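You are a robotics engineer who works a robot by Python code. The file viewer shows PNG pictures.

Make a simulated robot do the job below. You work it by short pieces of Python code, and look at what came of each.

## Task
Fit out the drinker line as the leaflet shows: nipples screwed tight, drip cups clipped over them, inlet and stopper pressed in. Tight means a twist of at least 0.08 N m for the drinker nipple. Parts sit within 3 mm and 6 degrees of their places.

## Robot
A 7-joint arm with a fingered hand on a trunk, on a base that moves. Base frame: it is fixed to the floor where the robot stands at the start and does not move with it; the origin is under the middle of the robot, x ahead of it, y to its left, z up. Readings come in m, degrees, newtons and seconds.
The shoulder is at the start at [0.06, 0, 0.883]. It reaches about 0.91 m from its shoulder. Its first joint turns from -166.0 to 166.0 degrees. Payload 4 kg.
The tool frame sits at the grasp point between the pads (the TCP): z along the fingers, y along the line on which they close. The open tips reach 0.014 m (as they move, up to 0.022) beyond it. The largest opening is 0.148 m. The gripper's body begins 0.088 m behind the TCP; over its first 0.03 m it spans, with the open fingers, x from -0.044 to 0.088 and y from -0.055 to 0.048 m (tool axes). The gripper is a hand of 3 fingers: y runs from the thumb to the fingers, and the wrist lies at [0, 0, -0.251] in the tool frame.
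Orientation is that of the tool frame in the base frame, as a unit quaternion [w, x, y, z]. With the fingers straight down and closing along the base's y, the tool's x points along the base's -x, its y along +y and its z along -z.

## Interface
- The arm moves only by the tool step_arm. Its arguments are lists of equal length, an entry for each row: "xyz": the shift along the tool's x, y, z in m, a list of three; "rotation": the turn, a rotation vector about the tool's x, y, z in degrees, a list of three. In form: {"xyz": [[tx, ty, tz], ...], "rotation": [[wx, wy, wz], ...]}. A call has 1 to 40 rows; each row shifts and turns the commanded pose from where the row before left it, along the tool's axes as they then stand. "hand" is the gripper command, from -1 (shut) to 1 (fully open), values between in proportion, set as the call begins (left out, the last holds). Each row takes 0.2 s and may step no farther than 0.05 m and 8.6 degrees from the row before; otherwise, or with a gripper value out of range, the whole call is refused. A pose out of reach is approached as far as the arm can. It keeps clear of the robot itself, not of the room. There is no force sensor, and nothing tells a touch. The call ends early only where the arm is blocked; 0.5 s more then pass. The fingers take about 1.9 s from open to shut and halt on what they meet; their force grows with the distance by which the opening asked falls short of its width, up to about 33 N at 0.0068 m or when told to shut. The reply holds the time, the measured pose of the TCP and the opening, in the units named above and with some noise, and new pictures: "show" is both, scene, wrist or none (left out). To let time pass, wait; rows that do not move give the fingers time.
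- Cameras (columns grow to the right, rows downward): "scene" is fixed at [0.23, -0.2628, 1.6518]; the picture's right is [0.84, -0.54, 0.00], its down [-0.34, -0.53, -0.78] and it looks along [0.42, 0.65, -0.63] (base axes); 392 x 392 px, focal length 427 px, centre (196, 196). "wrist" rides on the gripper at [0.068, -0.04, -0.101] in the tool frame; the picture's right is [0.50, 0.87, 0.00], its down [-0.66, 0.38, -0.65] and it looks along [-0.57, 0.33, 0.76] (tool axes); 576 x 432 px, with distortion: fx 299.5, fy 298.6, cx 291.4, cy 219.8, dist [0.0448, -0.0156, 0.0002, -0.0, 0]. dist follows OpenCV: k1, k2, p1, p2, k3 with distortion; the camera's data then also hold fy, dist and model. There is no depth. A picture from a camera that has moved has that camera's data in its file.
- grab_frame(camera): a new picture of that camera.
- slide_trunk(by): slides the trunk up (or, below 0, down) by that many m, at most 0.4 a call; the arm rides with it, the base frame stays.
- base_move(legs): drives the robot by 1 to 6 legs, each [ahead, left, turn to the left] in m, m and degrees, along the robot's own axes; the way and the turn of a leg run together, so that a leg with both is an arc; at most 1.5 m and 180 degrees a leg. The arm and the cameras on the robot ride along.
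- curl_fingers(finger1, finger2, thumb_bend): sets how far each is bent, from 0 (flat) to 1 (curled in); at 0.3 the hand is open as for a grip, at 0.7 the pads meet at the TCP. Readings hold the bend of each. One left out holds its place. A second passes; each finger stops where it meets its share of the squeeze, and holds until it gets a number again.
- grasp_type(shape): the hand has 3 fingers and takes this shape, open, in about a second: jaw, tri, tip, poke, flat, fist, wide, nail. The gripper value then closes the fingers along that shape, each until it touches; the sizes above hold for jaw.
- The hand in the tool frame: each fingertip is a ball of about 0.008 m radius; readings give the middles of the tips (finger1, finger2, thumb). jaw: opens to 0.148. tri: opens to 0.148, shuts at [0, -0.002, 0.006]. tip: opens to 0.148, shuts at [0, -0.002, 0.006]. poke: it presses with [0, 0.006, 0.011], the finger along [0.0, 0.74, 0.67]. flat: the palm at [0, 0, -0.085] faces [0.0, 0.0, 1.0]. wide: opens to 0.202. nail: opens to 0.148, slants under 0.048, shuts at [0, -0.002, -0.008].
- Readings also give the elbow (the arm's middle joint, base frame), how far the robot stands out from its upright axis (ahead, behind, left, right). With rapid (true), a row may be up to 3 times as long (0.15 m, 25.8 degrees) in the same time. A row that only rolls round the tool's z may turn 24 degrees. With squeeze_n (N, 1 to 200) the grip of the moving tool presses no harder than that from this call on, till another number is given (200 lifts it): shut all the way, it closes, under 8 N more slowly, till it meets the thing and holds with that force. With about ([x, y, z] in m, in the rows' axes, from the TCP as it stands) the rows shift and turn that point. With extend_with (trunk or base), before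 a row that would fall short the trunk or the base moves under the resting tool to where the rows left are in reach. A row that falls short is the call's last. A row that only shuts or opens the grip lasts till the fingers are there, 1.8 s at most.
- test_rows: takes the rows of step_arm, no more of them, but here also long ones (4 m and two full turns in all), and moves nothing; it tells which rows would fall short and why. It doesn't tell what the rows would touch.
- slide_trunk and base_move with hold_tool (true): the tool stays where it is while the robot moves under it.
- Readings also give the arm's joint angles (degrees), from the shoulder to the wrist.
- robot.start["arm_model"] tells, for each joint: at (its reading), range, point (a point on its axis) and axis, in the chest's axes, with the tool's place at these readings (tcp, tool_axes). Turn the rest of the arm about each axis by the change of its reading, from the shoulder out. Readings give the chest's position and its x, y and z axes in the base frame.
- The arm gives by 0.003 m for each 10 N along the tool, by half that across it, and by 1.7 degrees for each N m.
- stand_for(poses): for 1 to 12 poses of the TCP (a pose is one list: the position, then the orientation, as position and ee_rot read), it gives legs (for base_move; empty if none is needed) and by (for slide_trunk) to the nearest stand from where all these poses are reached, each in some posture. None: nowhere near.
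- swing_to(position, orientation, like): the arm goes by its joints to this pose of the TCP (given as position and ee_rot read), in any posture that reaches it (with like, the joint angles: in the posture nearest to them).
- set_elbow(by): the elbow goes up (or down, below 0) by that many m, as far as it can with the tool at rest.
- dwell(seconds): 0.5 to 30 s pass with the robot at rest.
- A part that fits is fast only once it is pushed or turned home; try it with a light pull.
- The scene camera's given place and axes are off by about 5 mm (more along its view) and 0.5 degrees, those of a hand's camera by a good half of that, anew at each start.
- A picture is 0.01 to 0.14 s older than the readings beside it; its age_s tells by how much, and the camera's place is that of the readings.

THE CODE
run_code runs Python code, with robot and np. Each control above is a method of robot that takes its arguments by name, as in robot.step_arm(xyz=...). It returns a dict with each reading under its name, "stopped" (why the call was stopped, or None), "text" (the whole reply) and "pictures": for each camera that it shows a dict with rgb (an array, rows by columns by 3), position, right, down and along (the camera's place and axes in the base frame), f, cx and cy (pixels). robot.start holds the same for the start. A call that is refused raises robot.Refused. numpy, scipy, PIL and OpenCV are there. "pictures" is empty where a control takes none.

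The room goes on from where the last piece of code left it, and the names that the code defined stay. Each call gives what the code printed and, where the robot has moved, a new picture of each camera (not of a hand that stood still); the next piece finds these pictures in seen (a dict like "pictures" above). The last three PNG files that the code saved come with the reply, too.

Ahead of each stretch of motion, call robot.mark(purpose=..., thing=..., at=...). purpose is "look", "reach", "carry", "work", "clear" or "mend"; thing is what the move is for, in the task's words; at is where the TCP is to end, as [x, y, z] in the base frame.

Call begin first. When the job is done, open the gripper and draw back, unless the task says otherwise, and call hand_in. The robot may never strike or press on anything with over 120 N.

Request:
begin()

```text
The code runs in /workdir/runs/start0.
clock: 0.0
position: [0.2735, 0.2862, 1.1234]
ee_rot: [0.0, -0.001, 1.0, 0.0]
opening: 0.1478
shape: jaw
bend: [0.3, 0.3, 0.3]
fingertips: [[0.0708, 0.0412, 0.0056], [-0.0711, 0.041, 0.0063], [0.0002, -0.0814, 0.0059]]
joint angles: [-17.8, 8.4, 43.9, 60.2, -6.4, 113.5, -31.2]
elbow: [0.1246, 0.0467, 1.21]
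trunk travel left (down, up): [-0.318, 0.272]
robot x, y, heading: [-0.0012, -0.001, 0.1]
stands out: [0.356, 0.285, 0.339, 0.261]
chest position: [0.0006, 0.0004, 0.8837]
chest axes: [[1.0, 0.0, 0.0], [0.0, 1.0, -0.0001], [0.0, 0.0001, 1.0]]
at 0 s; pictures: scene, wrist
```

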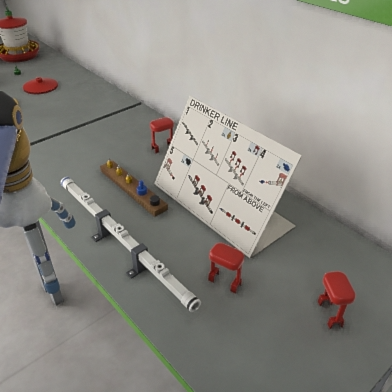

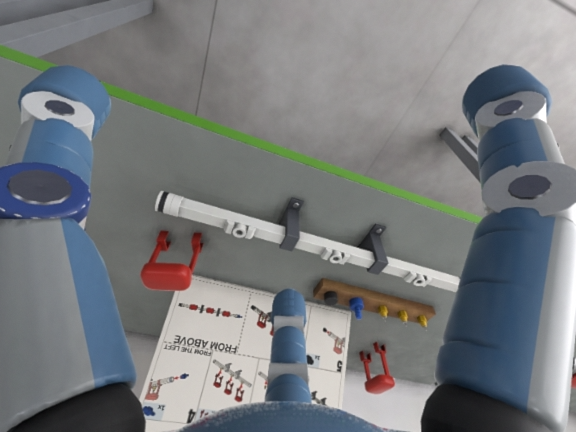

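```python
from PIL import Image
import json
print(robot.start.keys())
for k,v in robot.start['pictures'].items():
    print(k,{a:b for a,b in v.items() if a!='rgb'})
print(robot.start['arm_model'])
print(robot.start['text'])
def save(a,name,box=None,s=1):
    im=Image.fromarray(a)
    if box: im=im.crop(box)
    im=im.resize((int(im.width*s),int(im.height*s)),Image.LANCZOS); im.save(name)
P0=robot.start['pictures']
save(P0['scene']['rgb'],'a.png',(140,80,320,270),6)
save(P0['wrist']['rgb'],'b.png',(120,170,480,432),3.5)
save(P0['scene']['rgb'],'c.png',(40,100,380,350),4)
```

```text
dict_keys(['stopped', 'text', 'clock', 'position', 'ee_rot', 'opening', 'shape', 'bend', 'fingertips', 'joint angles', 'elbow', 'trunk travel left (down, up)', 'robot x, y, heading', 'stands out', 'chest position', 'chest axes', 'pictures', 'arm_model'])
scene {'position': array([ 0.23  , -0.2628,  1.6518]), 'right': array([ 0.8439, -0.5365,  0.    ]), 'down': array([-0.339 , -0.5333, -0.775 ]), 'along': array([ 0.4158,  0.6541, -0.6319]), 'f': 427.2, 'cx': 196.0, 'cy': 196.0, 'age_s': 0.042}
wrist {'position': array([0.2041, 0.2472, 1.2251]), 'right': array([-0.5003,  0.8658,  0.0014]), 'down': array([0.6562, 0.3781, 0.653 ]), 'along': array([ 0.5649,  0.3276, -0.7573]), 'f': 299.5, 'cx': 291.4, 'cy': 219.8, 'fy': 298.6, 'dist': array([ 0.0448, -0.0156,  0.0002, -0.    ,  0.    ]), 'model': 'radial', 'age_s': 0.034}
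{'at': [-17.83, 8.43, 43.87, 60.25, -6.36, 113.52, -31.16], 'range': [[-164.0, 164.0], [-84.0, 118.0], [-147.0, 147.0], [2.0, 147.0], [-164.0, 164.0], [-115.0, 115.0], [-172.0, 172.0]], 'point': [[0.06, -0.0001, -0.1617], [0.06, -0.0001, 0.0002], [0.0741, 0.0044, 0.1001], [0.124, 0.047, 0.3293], [0.1691, 0.1137, 0.4039], [0.2734, 0.2863, 0.4917], [0.2734, 0.2863, 0.4217]], 'axis': [[0.0, 0.0001, -1.0], [-0.3062, 0.952, 0.0001], [0.1396, 0.0448, 0.9892], [-0.8734, 0.4763, 0.1017], [0.4744, 0.7846, 0.3992], [-0.8557, 0.5174, 0.0001], [-0.0001, 0.0001, -1.0]], 'slides': [False, False, False, False, False, False, False], 'tcp': [0.2734, 0.2863, 0.241], 'tool_axes': [[-1.0, 0.0, 0.0001], [0.0, 1.0, 0.0001], [-0.0001, 0.0001, -1.0]]}
clock: 0.0
position: [0.2735, 0.2862, 1.1234]
ee_rot: [0.0, -0.001, 1.0, 0.0]
opening: 0.1478
shape: jaw
bend: [0.3, 0.3, 0.3]
fingertips: [[0.0708, 0.0412, 0.0056], [-0.0711, 0.041, 0.0063], [0.0002, -0.0814, 0.0059]]
joint angles: [-17.8, 8.4, 43.9, 60.2, -6.4, 113.5, -31.2]
elbow: [0.1246, 0.0467, 1.21]
trunk travel left (down, up): [-0.318, 0.272]
robot x, y, heading: [-0.0012, -0.001, 0.1]
stands out: [0.356, 0.285, 0.339, 0.261]
chest position: [0.0006, 0.0004, 0.8837]
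chest axes: [[1.0, 0.0, 0.0], [0.0, 1.0, -0.0001], [0.0, 0.0001, 1.0]]
at 0 s; pictures: a.png, b.png, c.png
```

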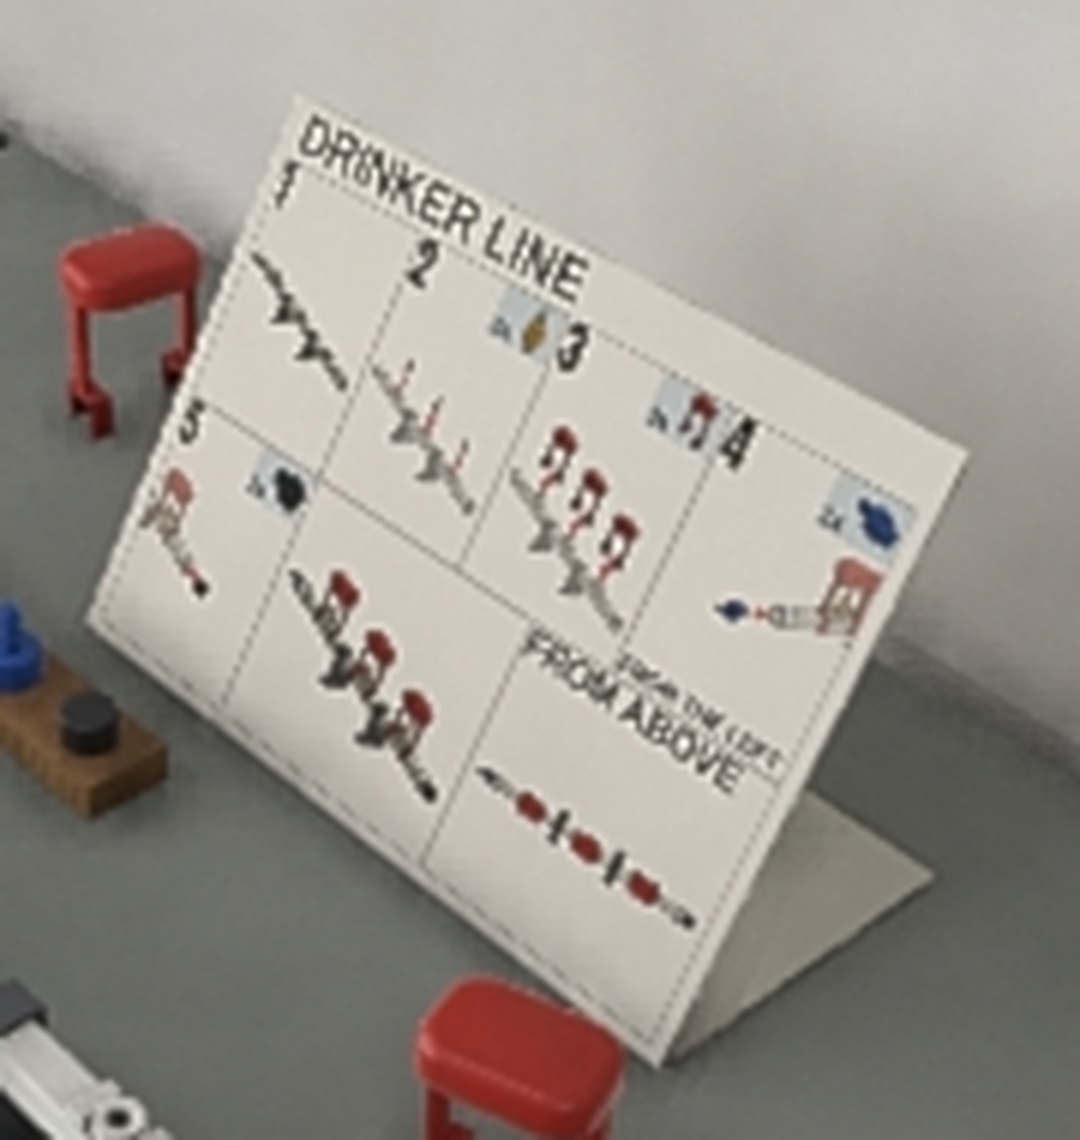

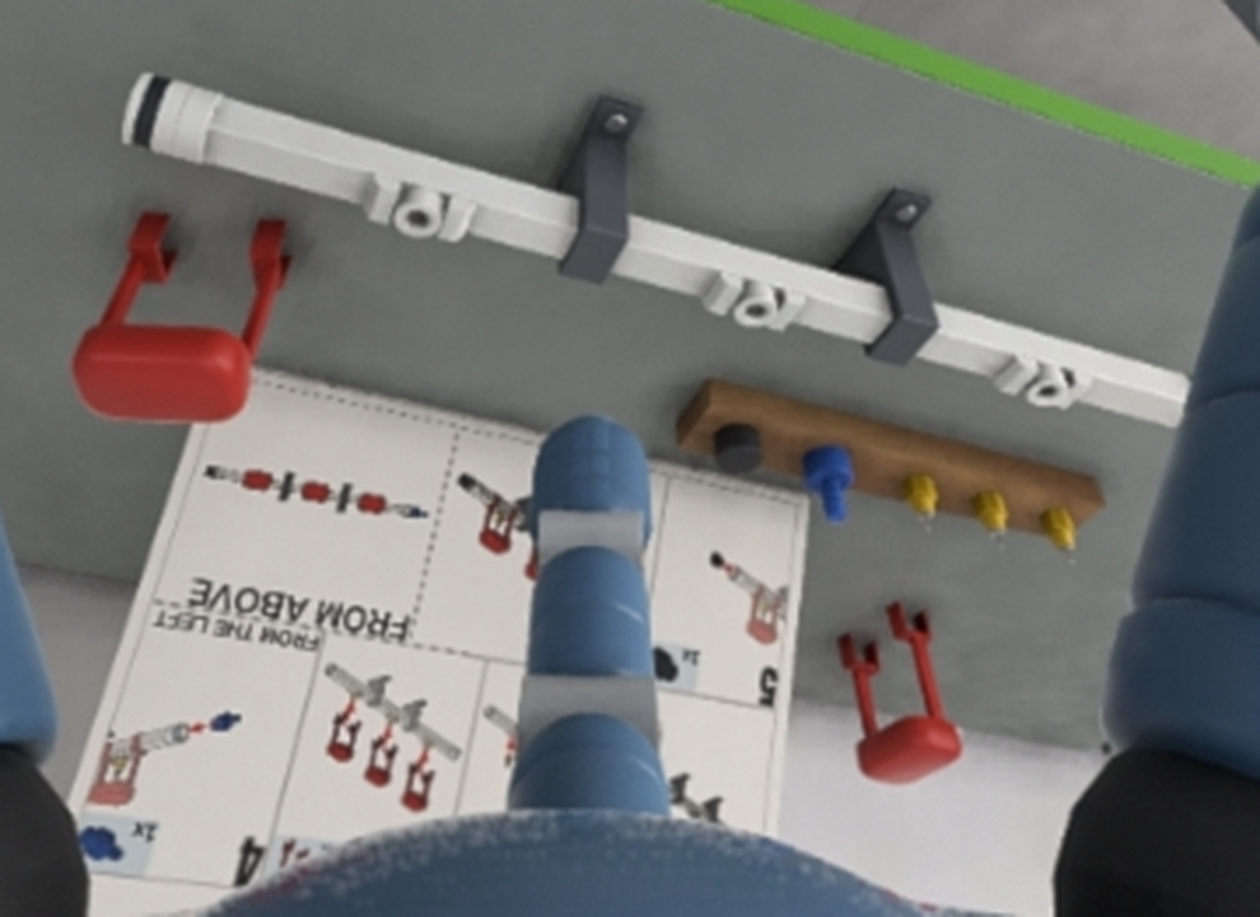

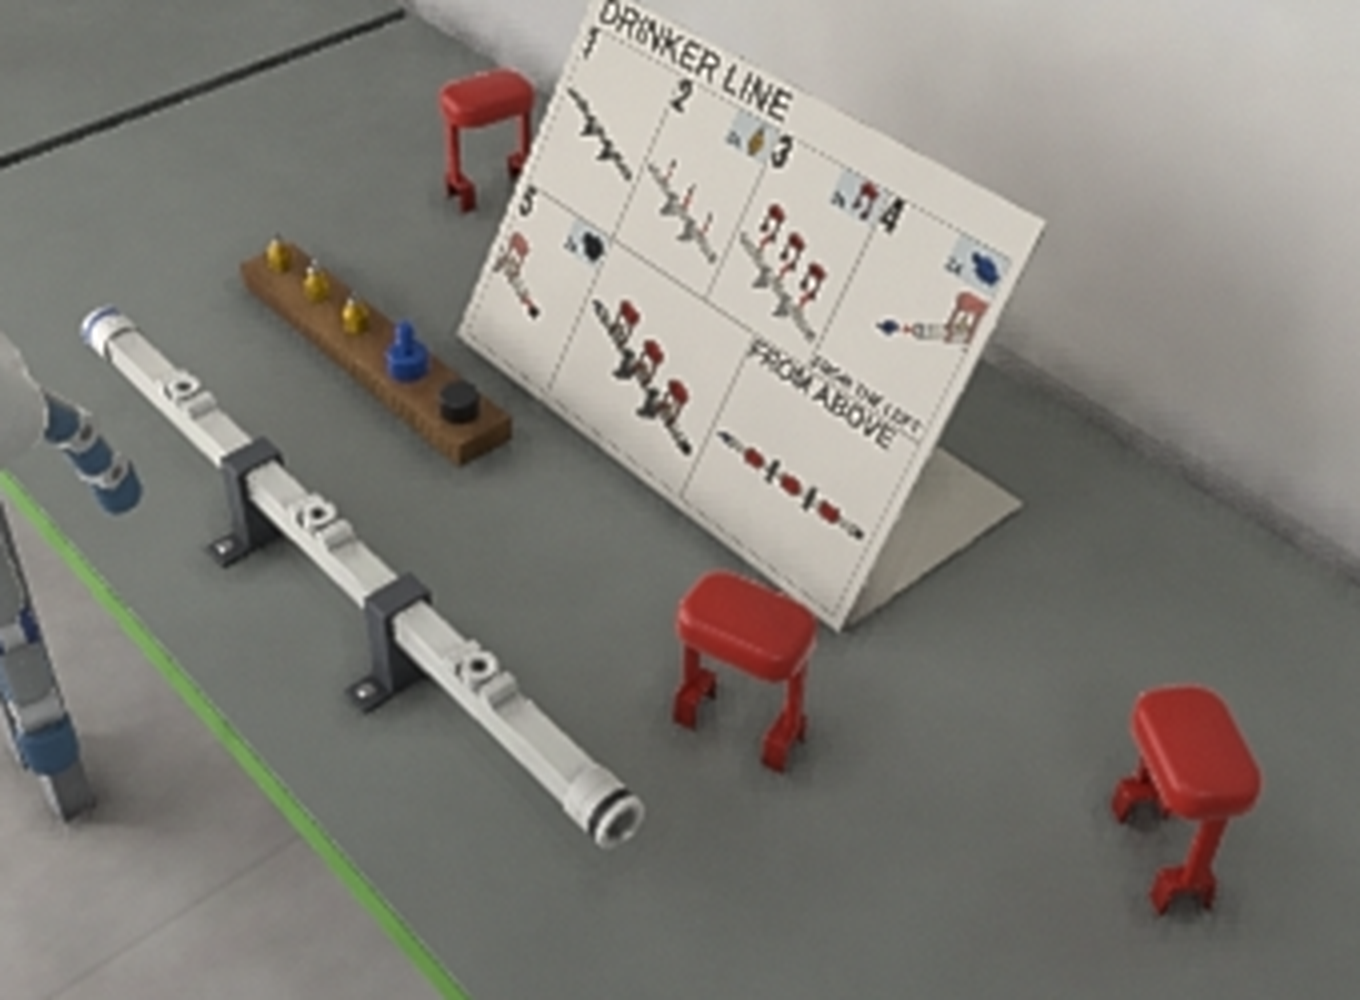

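```python
import cv2
from scipy.spatial.transform import Rotation as Rot
np.set_printoptions(precision=4,suppress=True,linewidth=150)
def grab(cam,n=8):
    fr=[robot.grab_frame(camera=cam) for i in range(n)]
    ps=[f['pictures'][cam] for f in fr]
    p=dict(ps[-1]); p['rgb']=np.clip(np.mean([q['rgb'].astype(float) for q in ps],0)+.5,0,255).astype(np.uint8)
    for k in ['position','right','down','along']:
        p[k]=np.mean([q[k] for q in ps],0)
    return p
r=robot.grab_frame(camera='scene'); print(r.keys(), r['text'])
S0=grab('scene',12); W0=grab('wrist',12)
def Kmat(p): return np.array([[p['f'],0,p['cx']],[0,p.get('fy',p['f']),p['cy']],[0,0,1.]])
def Rcam(p):
    M=np.array([p['right'],p['down'],p['along']]).T
    u,s,vt=np.linalg.svd(M); return u@vt
def ray(p,uv):
    d=p.get('dist',np.zeros(5))
    n=cv2.undistortPoints(np.array([[uv]],float),Kmat(p),np.array(d,float))[0,0]
    v=Rcam(p)@np.array([n[0],n[1],1]); return np.array(p['position']),v/np.linalg.norm(v)
def proj(p,X):
    X=np.atleast_2d(X).astype(float); Xc=(X-p['position'])@Rcam(p)
    uv,_=cv2.projectPoints(Xc,np.zeros(3),np.zeros(3),Kmat(p),np.array(p.get('dist',np.zeros(5)),float))
    return uv[:,0]
def tri(*obs):
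    A=np.zeros((3,3));b=np.zeros(3);rs=[]
    for p,uv in obs:
        o,v=ray(p,uv);M=np.eye(3)-np.outer(v,v);A+=M;b+=M@o;rs.append((o,M))
    X=np.linalg.solve(A,b);return X,[round(float(np.linalg.norm(M@(X-o))),4) for o,M in rs]
def onz(p,uv,z):
    o,v=ray(p,uv);return o+v*(z-o[2])/v[2]
from PIL import ImageDraw
def zoom(p,name,box,s,pts=None,grid=10):
    im=Image.fromarray(p['rgb']).crop(box); im=im.resize((int(im.width*s),int(im.height*s)),Image.BICUBIC)
    d=ImageDraw.Draw(im)
    f=lambda u,v:((u+.5-box[0])*s,(v+.5-box[1])*s)
    if grid:
        for u in range(-(-box[0]//grid)*grid,box[2],grid):
            x,_=f(u,0); d.line([x,0,x,8],fill=(255,255,0)); d.text((x+2,8),str(u),fill=(255,255,0))
        for v in range(-(-box[1]//grid)*grid,box[3],grid):
            _,y=f(0,v); d.line([0,y,8,y],fill=(255,255,0)); d.text((10,y-5),str(v),fill=(255,255,0))
    if pts is not None:
        for u,v in pts:
            x,y=f(u,v); d.ellipse([x-2,y-2,x+2,y+2],fill=(0,255,0))
    im.save(name)
zoom(S0,'a.png',(50,150,180,240),10)
zoom(W0,'b.png',(300,210,470,340),8)
zoom(W0,'c.png',(130,170,310,300),8)
```

```text
dict_keys(['stopped', 'text', 'taken', 'pictures']) taken
at 0 s; pictures: a.png, b.png, c.png
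```

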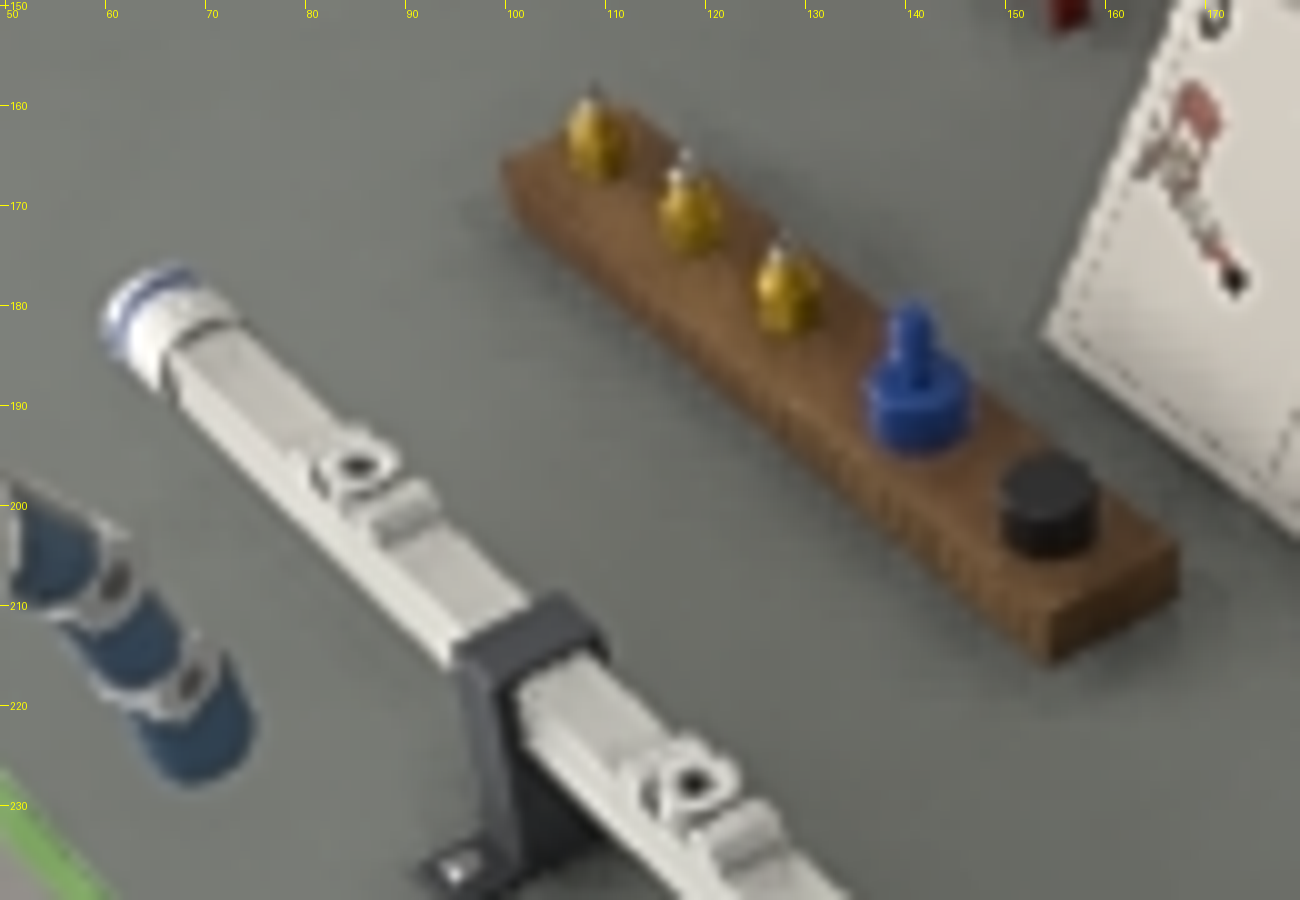

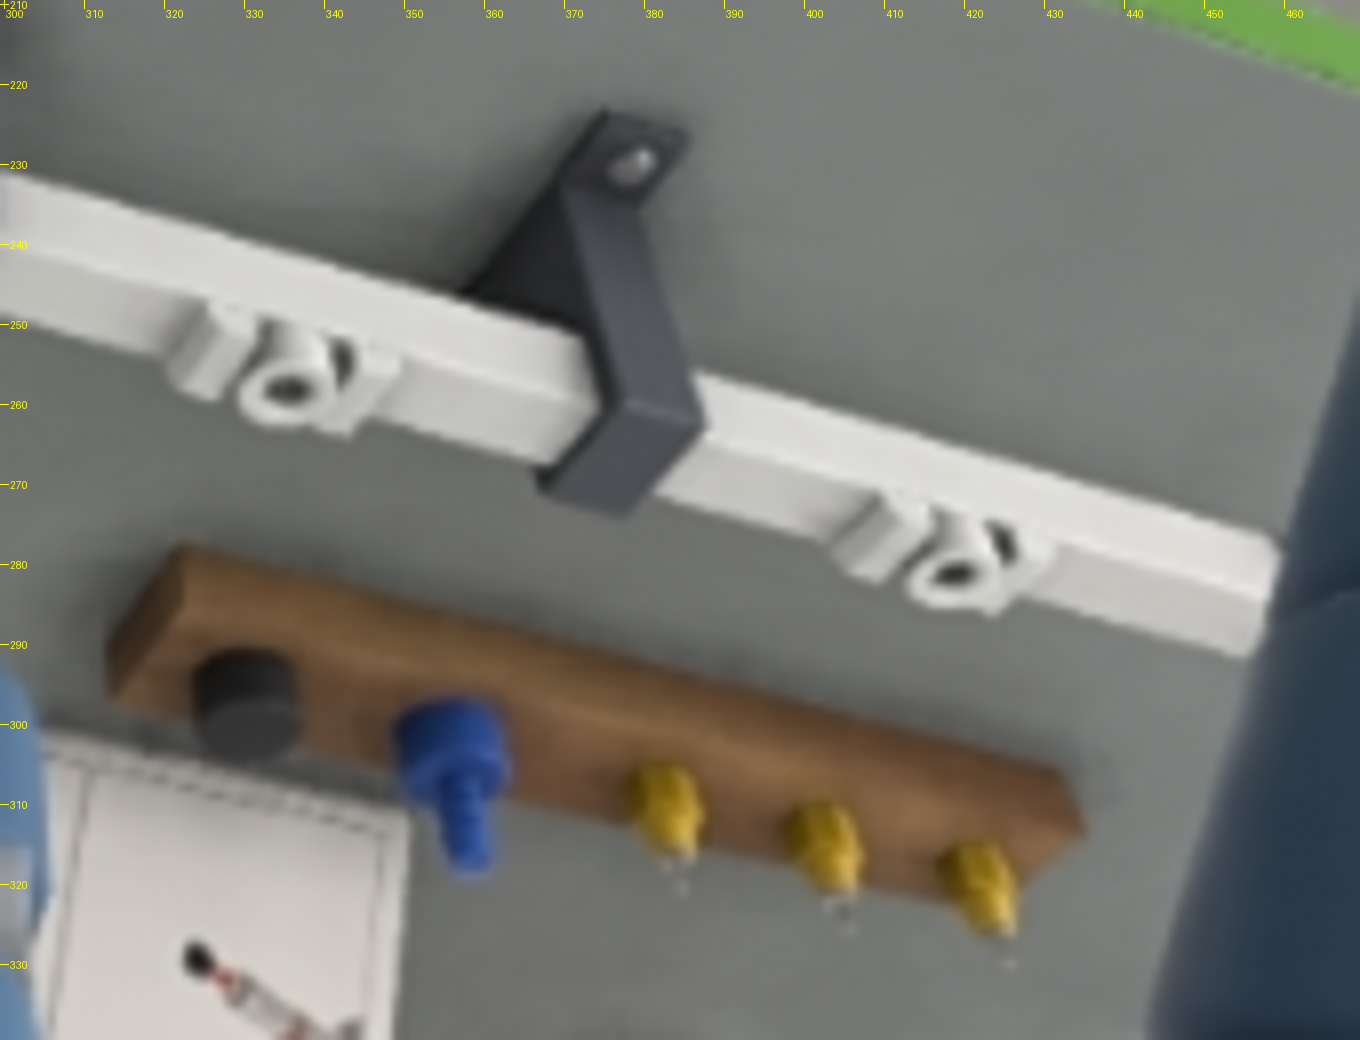

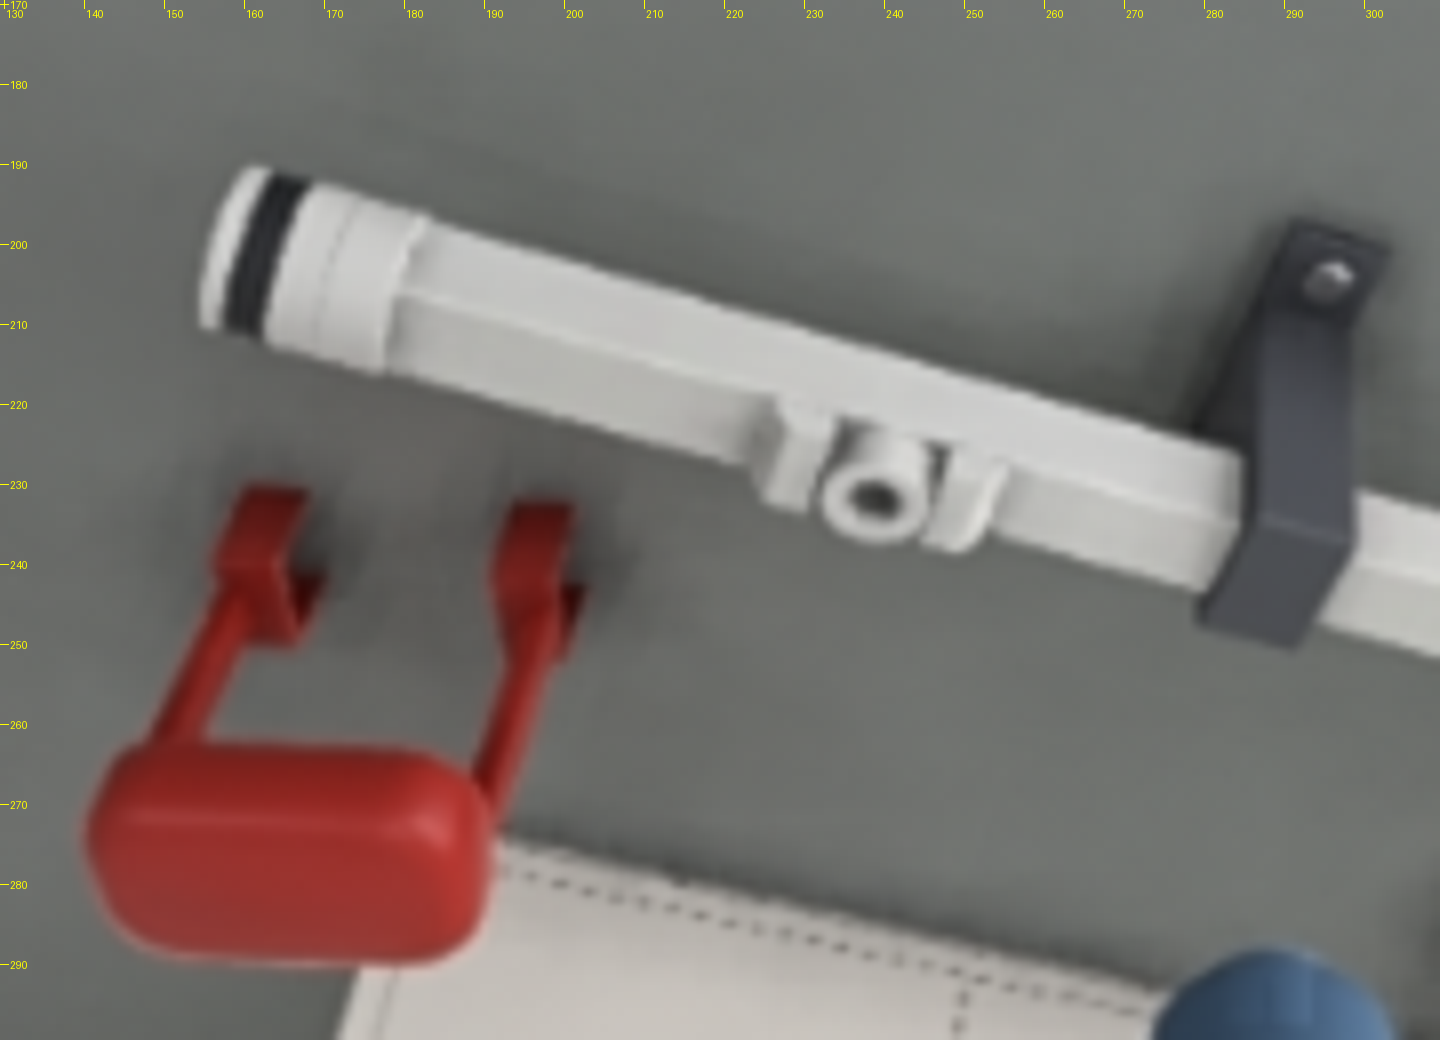

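```python
zoom(S0,'a.png',(85,220,215,320),10)
zoom(S0,'b.png',(195,230,365,340),8)
zoom(W0,'c.png',(330,310,430,410),10)
```

```text
at 0 s; pictures: a.png, b.png, c.png
```

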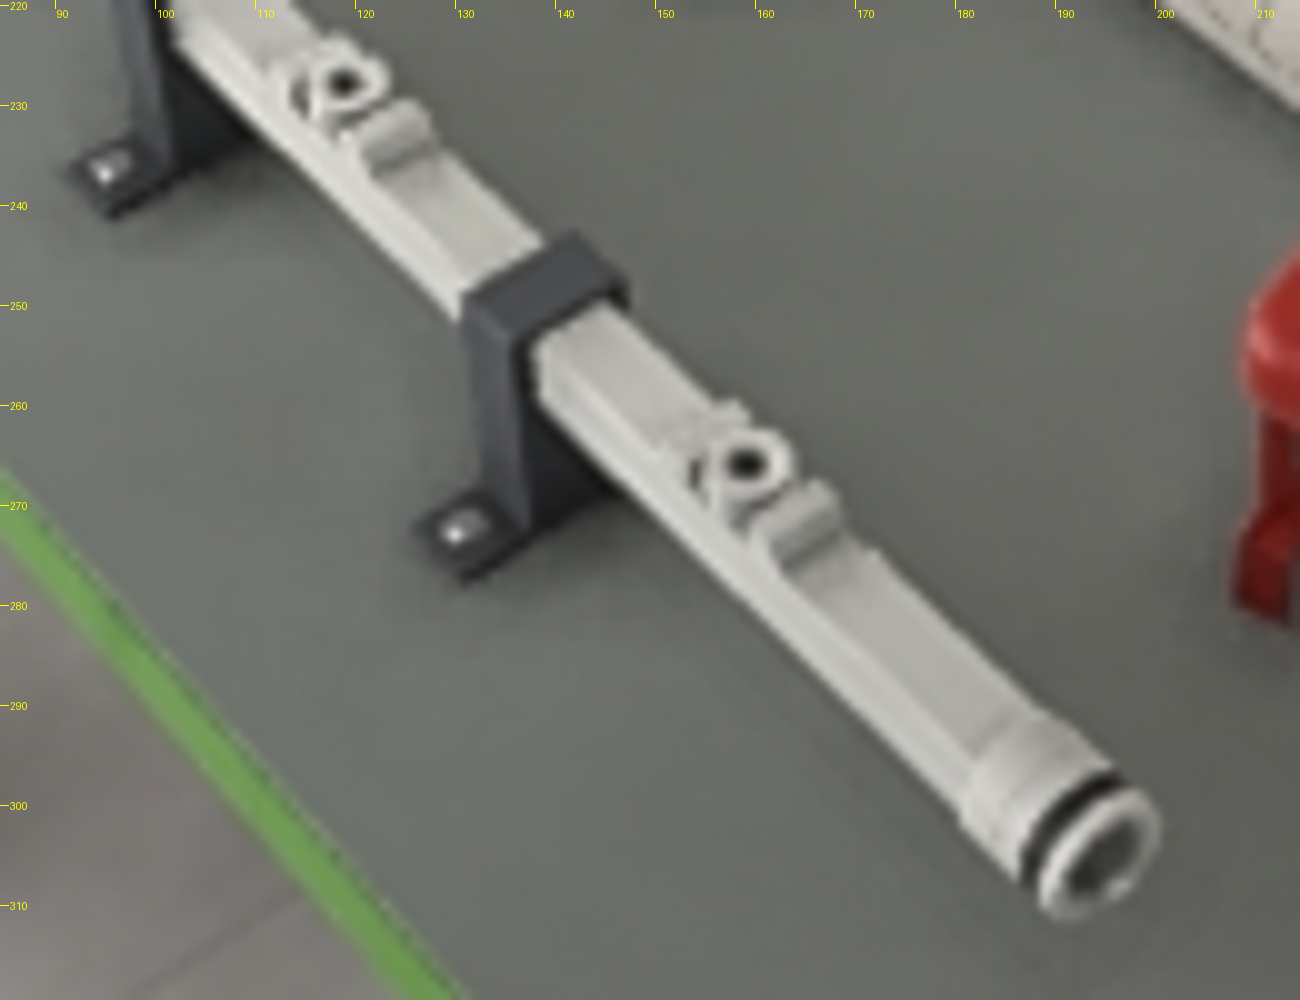

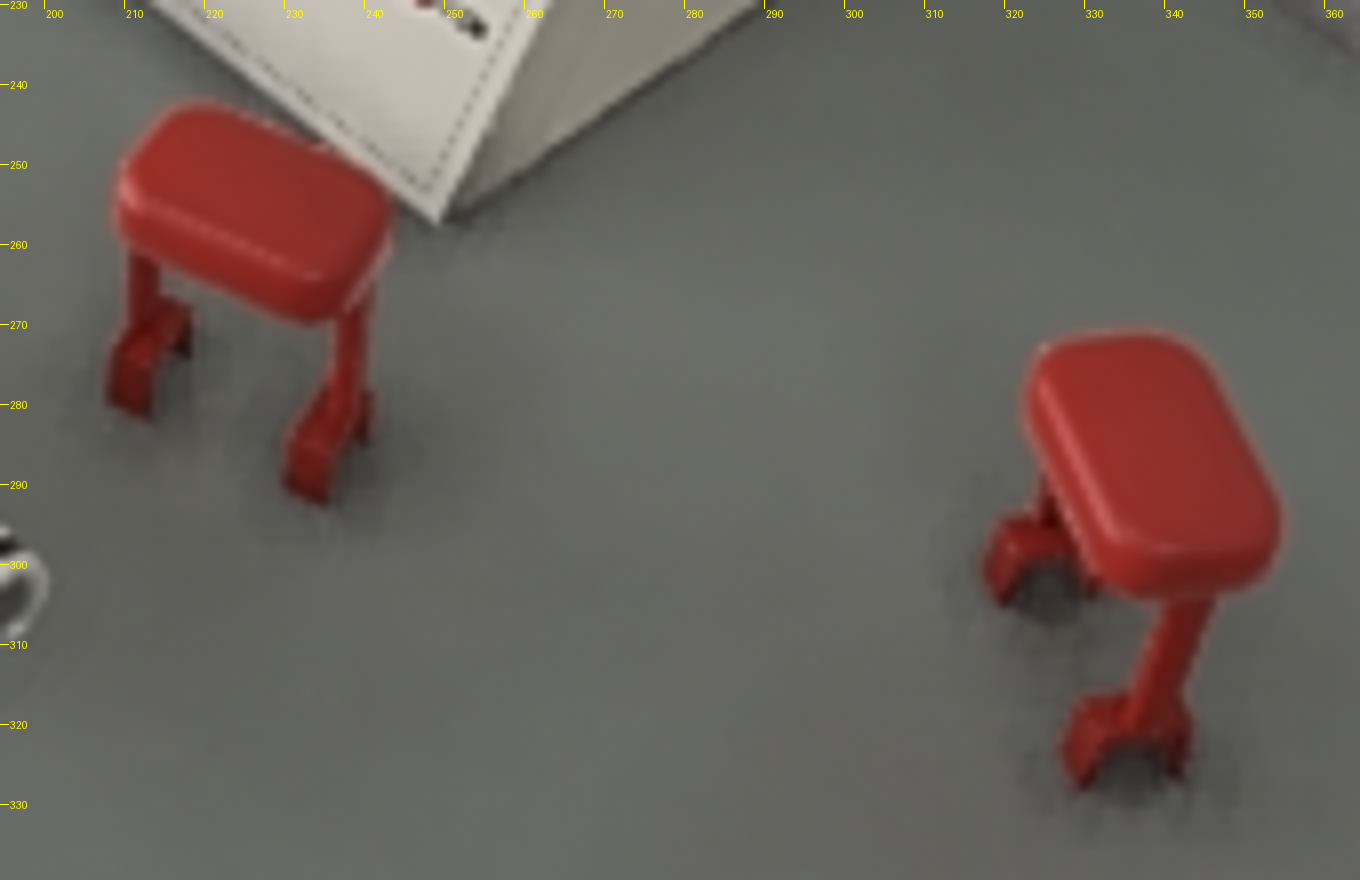

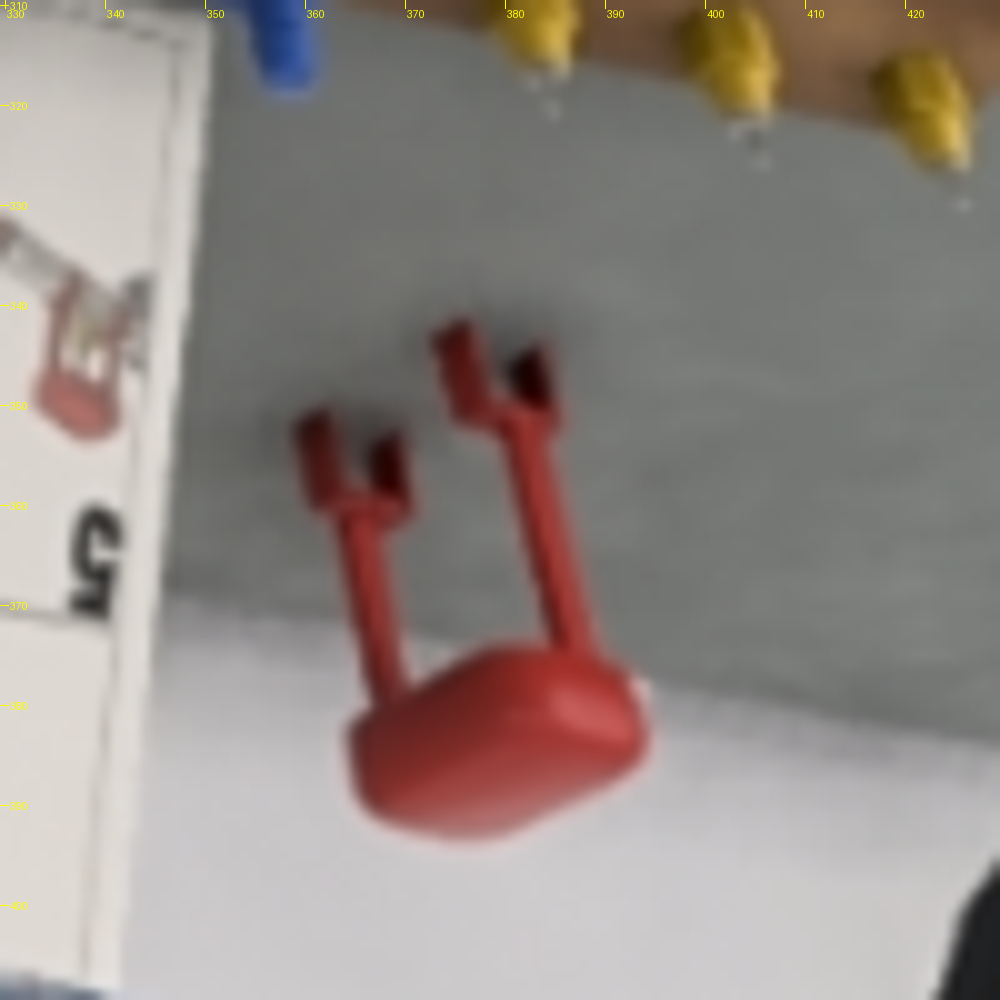

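```python
def px(box,s,x,y): return (box[0]+x/s-.5, box[1]+y/s-.5)
sa=lambda x,y:px((50,150),10,x,y); sb=lambda x,y:px((85,220),10,x,y); sc=lambda x,y:px((195,230),8,x,y)
wb=lambda x,y:px((300,210),8,x,y); wc=lambda x,y:px((130,170),8,x,y); wd=lambda x,y:px((330,310),10,x,y)
M={'hL':(sa(358,466),wb(955,573)),'hM':(sa(694,783),wb(290,390)),'hR':(sb(746,464),wc(876,499)),
'screwL':(sb(110,167),wb(630,164)),'screwR':(sb(462,527),wc(1327,284)),
'stoptop':(sa(1049,487),wb(247,728)),'inlettop':(sa(912,314),wb(470,862)),
'n1':(sa(597,143),wb(980,882)),'n2':(sa(691,216),wb(825,843)),'n3':(sa(788,296),wb(667,806)),
'n2tip':(sa(685,155),wb(850,928)),
'rackc_nearR_bot':(sa(1052,664),wb(183,545)),'rack_nearL_top':(sa(500,162),wb(1087,830)),
'leafL':(sa(1043,333),wb(410,815)),
'brR_top_nearR':(sb(505,322),wc(1260,517)),'brR_top_farR':(sb(625,277),wc(1197,622)),
'cupA_footR':(sc(307,497),wc(278,487)),'cupA_footL':(sc(130,412),wc(545,503)),'cupAtop':(sc(255,193),wc(288,888)),
}
X0={}
for k,(a,b) in M.items():
    X0[k],e=tri((S0,a),(W0,b)); print(k,X0[k],e)
```

```text
hL [0.4597 0.6567 0.9061] [0.01, 0.01]
hM [0.4823 0.4935 0.9083] [0.0078, 0.0078]
hR [0.5088 0.3355 0.9039] [0.0058, 0.0058]
screwL [0.4363 0.5575 0.8501] [0.0077, 0.0077]
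screwR [0.4644 0.4066 0.8415] [0.0049, 0.0049]
stoptop [0.6374 0.5984 0.8612] [0.0092, 0.0092]
inlettop [0.6292 0.6624 0.8856] [0.01, 0.01]
n1 [0.6044 0.84   0.8504] [0.0115, 0.0115]
n2 [0.6122 0.7863 0.8509] [0.0113, 0.0113]
n3 [0.6188 0.7314 0.8524] [0.0102, 0.0102]
n2tip [0.6134 0.7867 0.8752] [0.0102, 0.0102]
rackc_nearR_bot [0.6184 0.5678 0.8255] [0.0087, 0.0087]
rack_nearL_top [0.5782 0.8605 0.8407] [0.0115, 0.0115]
leafL [0.6878 0.6985 0.8296] [0.0111, 0.0111]
brR_top_nearR [0.4799 0.4017 0.9042] [0.0085, 0.0085]
brR_top_farR [0.5145 0.4067 0.898 ] [0.007, 0.007]
cupA_footR [0.6514 0.2368 0.8198] [0.0055, 0.0055]
cupA_footL [0.6239 0.291  0.8218] [0.0054, 0.0054]
cupAtop [0.6525 0.2715 0.9204] [0.0055, 0.0055]
at 0 s; pictures: none, as the robot has not moved
```

```python
def Rq(q): return Rot.from_quat([q[1],q[2],q[3],q[0]]).as_matrix()
def qR(R):
    x,y,z,w=Rot.from_matrix(R).as_quat(); return [w,x,y,z]
st=robot.start
Rt=Rq(st['ee_rot']); pt=np.array(st['position'])
tips=np.array(st['fingertips'])@Rt.T+pt
print(tips, proj(W0,tips), proj(S0,tips))
def sph(c,r,p,n=24):
    v=c-p['position'];v/=np.linalg.norm(v);a=np.cross(v,[0.3,0.2,1]);a/=np.linalg.norm(a);b=np.cross(v,a)
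    return [c+r*(np.cos(t)*a+np.sin(t)*b) for t in np.linspace(0,2*np.pi,n,endpoint=False)]
pts=np.vstack([proj(W0,sph(t,0.008,W0)) for t in tips])
zoom(W0,'a.png',(0,0,576,432),2.5,pts,grid=50)
pts=np.vstack([proj(S0,sph(t,0.008,S0)) for t in tips])
zoom(S0,'b.png',(0,150,130,320),7,pts)
for uv in [(0,47),(240,143),(480,218)]: print('edge',onz(W0,uv,0.82))
print('legs',onz(W0,(442,130),0),onz(W0,(152,5),0),onz(S0,(57,303),0))
print('cam in tool',Rt.T@(W0['position']-pt), Rt.T@Rcam(W0))
```

```text
[[0.2026 0.3273 1.1178]
 [0.3445 0.3273 1.1171]
 [0.2735 0.2048 1.1175]] [[491.7391 103.3497]
 [289.7791 302.8284]
 [ 86.4641 103.4009]] [[ -7.8012 261.0922]
 [ 74.2016 229.7104]
 [ 57.6897 292.8684]]
edge [ 0.4448 -0.0054  0.82  ]
edge [0.4154 0.2834 0.82  ]
edge [0.3376 0.7067 0.82  ]
legs [0.361  1.0786 0.    ] [ 0.5374 -0.087   0.    ] [0.3426 1.1271 0.    ]
cam in tool [ 0.0695 -0.0389 -0.1017] [[ 0.4986 -0.6569 -0.5655]
 [ 0.8668  0.3768  0.3265]
 [-0.0014 -0.653   0.7573]]
at 0 s; pictures: a.png, b.png
```

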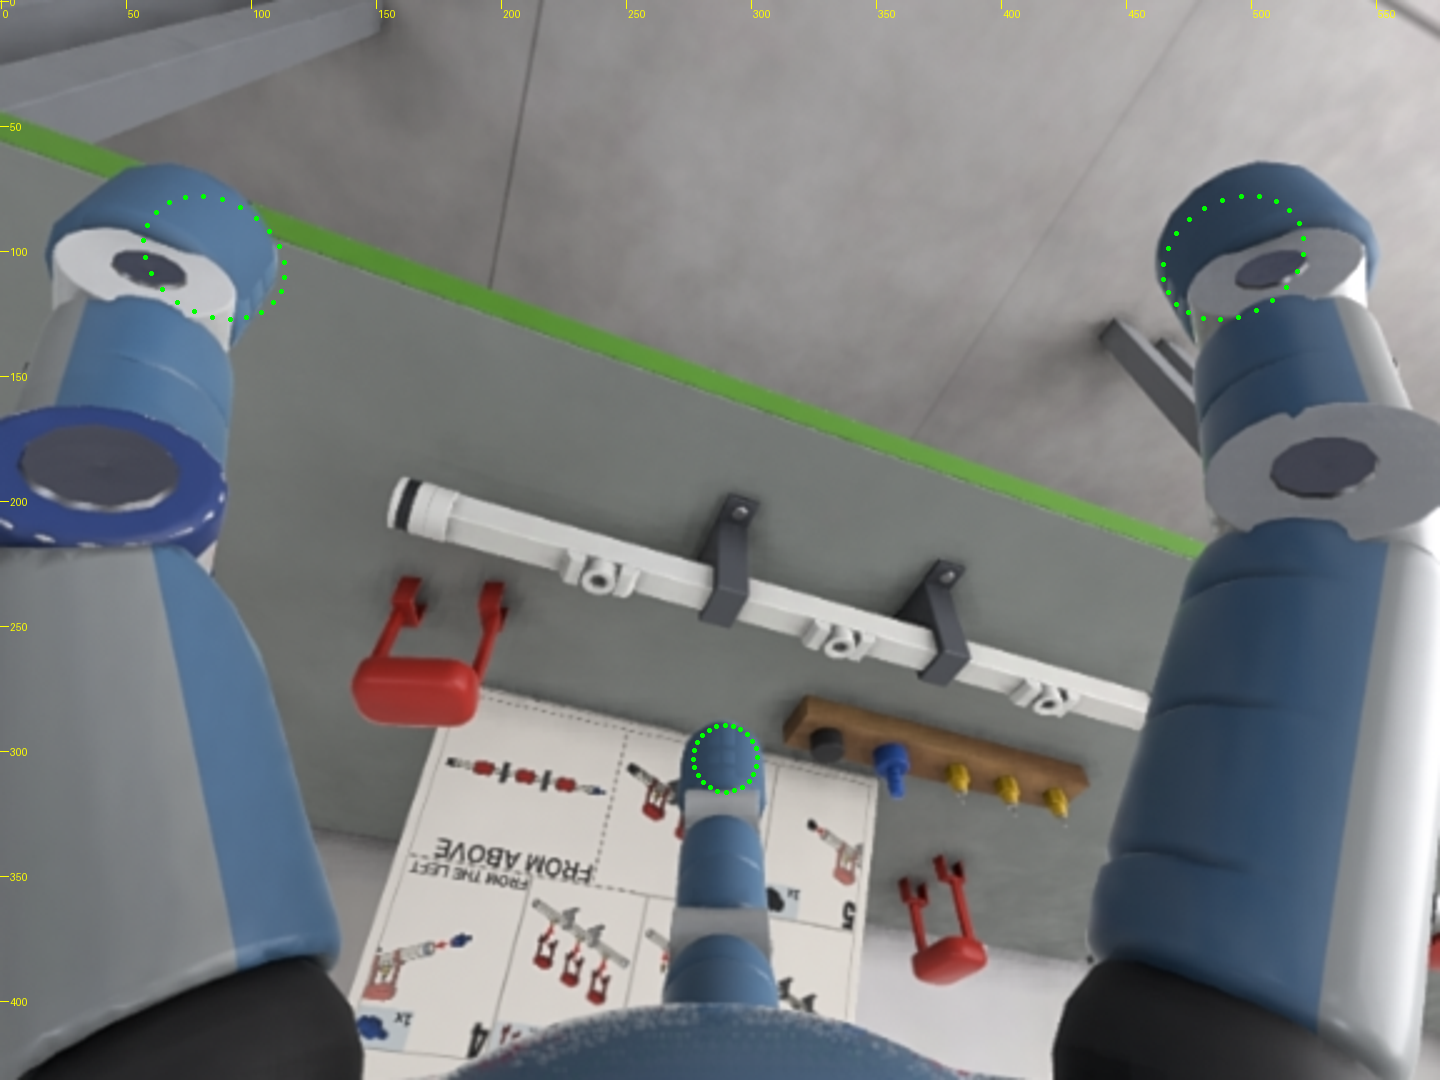

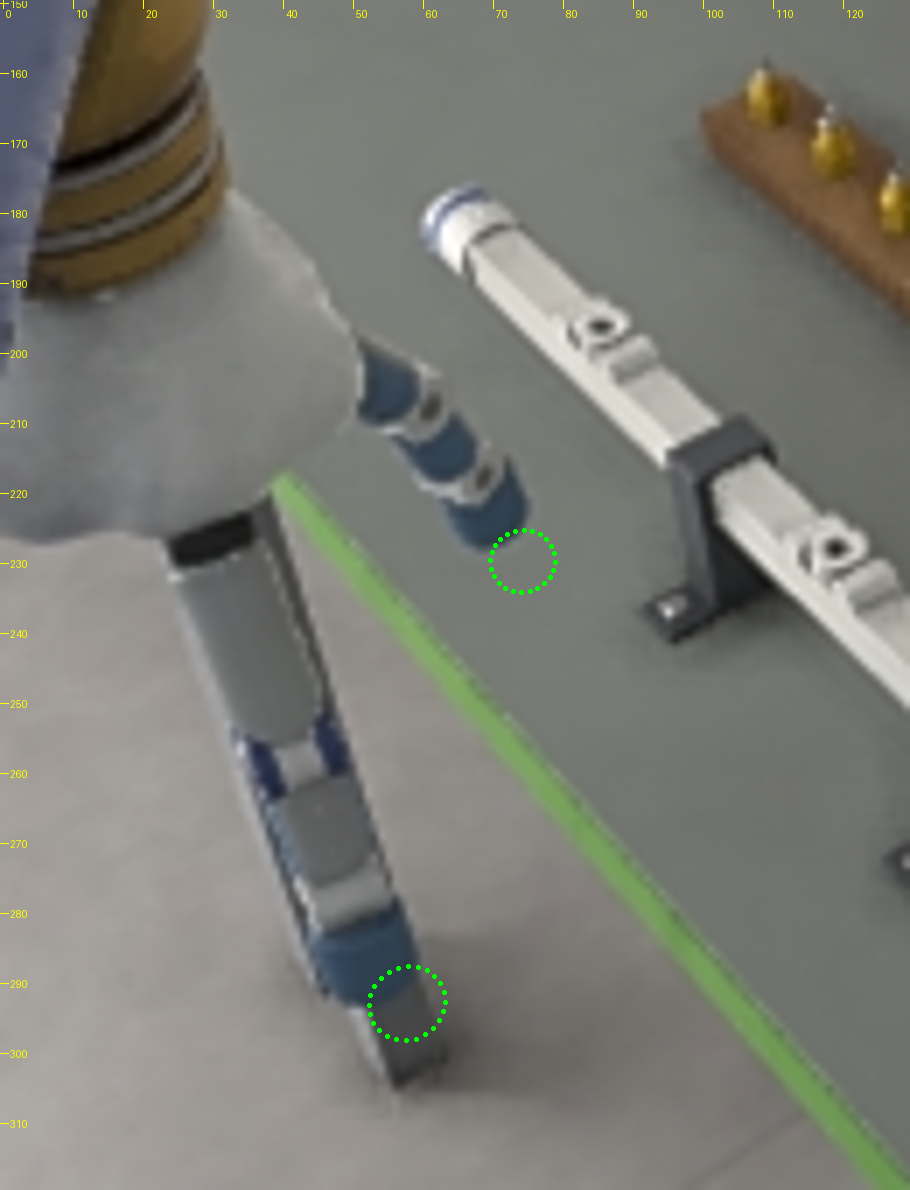

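```python
fr=[robot.grab_frame(camera='wrist')['pictures']['wrist'] for i in range(6)]
for f in fr: print(f['position'],f['right'],f['along'],f['age_s'])
print(np.std([f['rgb'].astype(float) for f in fr],0).mean())
zoom(S0,'a.png',(135,105,195,165),14)
R0=np.diag([-1.,1,-1])
def Rdown(psi): return Rot.from_euler('z',psi,degrees=True).as_matrix()@R0
print(robot.stand_for(poses=[[0.604,0.84,0.86]+qR(Rdown(0)),[0.509,0.335,0.93]+qR(Rdown(0))]))
```

```text
[0.2041 0.2472 1.2251] [-0.5003  0.8658  0.0014] [ 0.5649  0.3276 -0.7573] 0.034
[0.2041 0.2472 1.2251] [-0.5003  0.8658  0.0014] [ 0.5649  0.3276 -0.7573] 0.034
[0.2041 0.2472 1.2251] [-0.5003  0.8658  0.0014] [ 0.5649  0.3276 -0.7573] 0.034
[0.2041 0.2472 1.2251] [-0.5003  0.8658  0.0014] [ 0.5649  0.3276 -0.7573] 0.034
[0.2041 0.2472 1.2251] [-0.5003  0.8658  0.0014] [ 0.5649  0.3276 -0.7573] 0.034
[0.2041 0.2472 1.2251] [-0.5003  0.8658  0.0014] [ 0.5649  0.3276 -0.7573] 0.034
6.5672815736757055
{'stopped': None, 'text': 'legs: [[0.3, 0.45, 0.0]]\nby: 0.0', 'legs': [[0.3, 0.45, 0.0]], 'by': 0.0, 'pictures': {}}
at 0 s; pictures: scene, wrist, a.png
```

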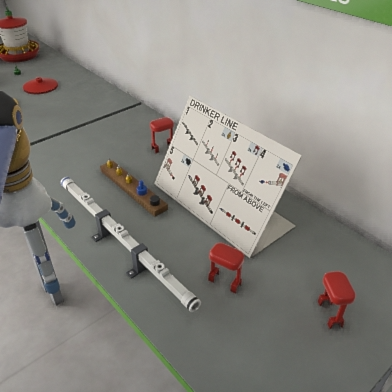

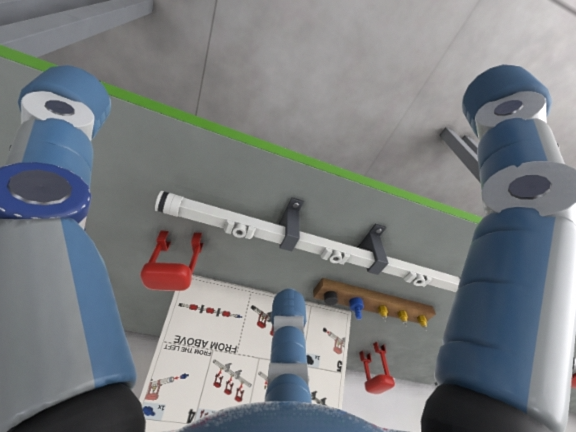

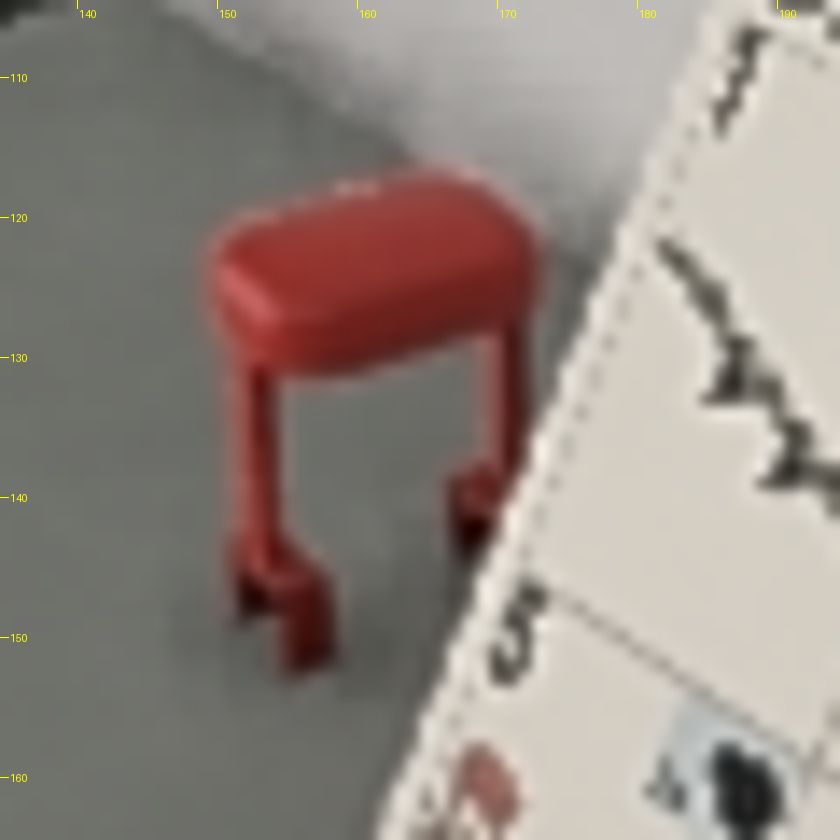

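```python
LOG=[]
def show(r):
    print({k:r[k] for k in ['stopped','clock','position','ee_rot','opening','bend','joint angles','elbow','robot x, y, heading','stands out','trunk travel left (down, up)'] if k in r})
robot.mark(purpose='reach',thing='drinker nipple',at=[0.282,0.874,1.123])
r=robot.slide_trunk(by=0.2,hold_tool=True); show(r)
r=robot.base_move(legs=[[0.0965,0.544,8.7]]); show(r); last=r
W1=grab('wrist',12); S1=grab('scene',8)
zoom(W1,'a.png',(0,0,576,432),2.5,grid=50)
```

```text
{'stopped': None, 'clock': 3.6, 'position': [0.273, 0.2861, 1.123], 'ee_rot': [0.0, -0.001, 1.0, 0.0], 'opening': 0.1478, 'bend': [0.3, 0.3, 0.3], 'joint angles': [-12.9, -0.4, 40.2, 104.7, 0.3, 75.7, -36.9], 'elbow': [0.0785, 0.0279, 1.4184], 'robot x, y, heading': [-0.0012, -0.001, 0.1], 'stands out': [0.356, 0.285, 0.339, 0.261], 'trunk travel left (down, up)': [-0.518, 0.072]}
{'stopped': None, 'clock': 7.5, 'position': [0.2877, 0.8629, 1.1233], 'ee_rot': [0.0, -0.069, 0.998, 0.001], 'opening': 0.1478, 'bend': [0.3, 0.3, 0.3], 'joint angles': [-12.9, -0.4, 40.2, 104.6, 0.3, 75.8, -36.9], 'elbow': [0.133, 0.5827, 1.4188], 'robot x, y, heading': [0.0582, 0.5424, 7.8], 'stands out': [0.356, 0.302, 0.339, 0.288], 'trunk travel left (down, up)': [-0.517, 0.073]}
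at 7 s; pictures: scene, wrist, a.png
```

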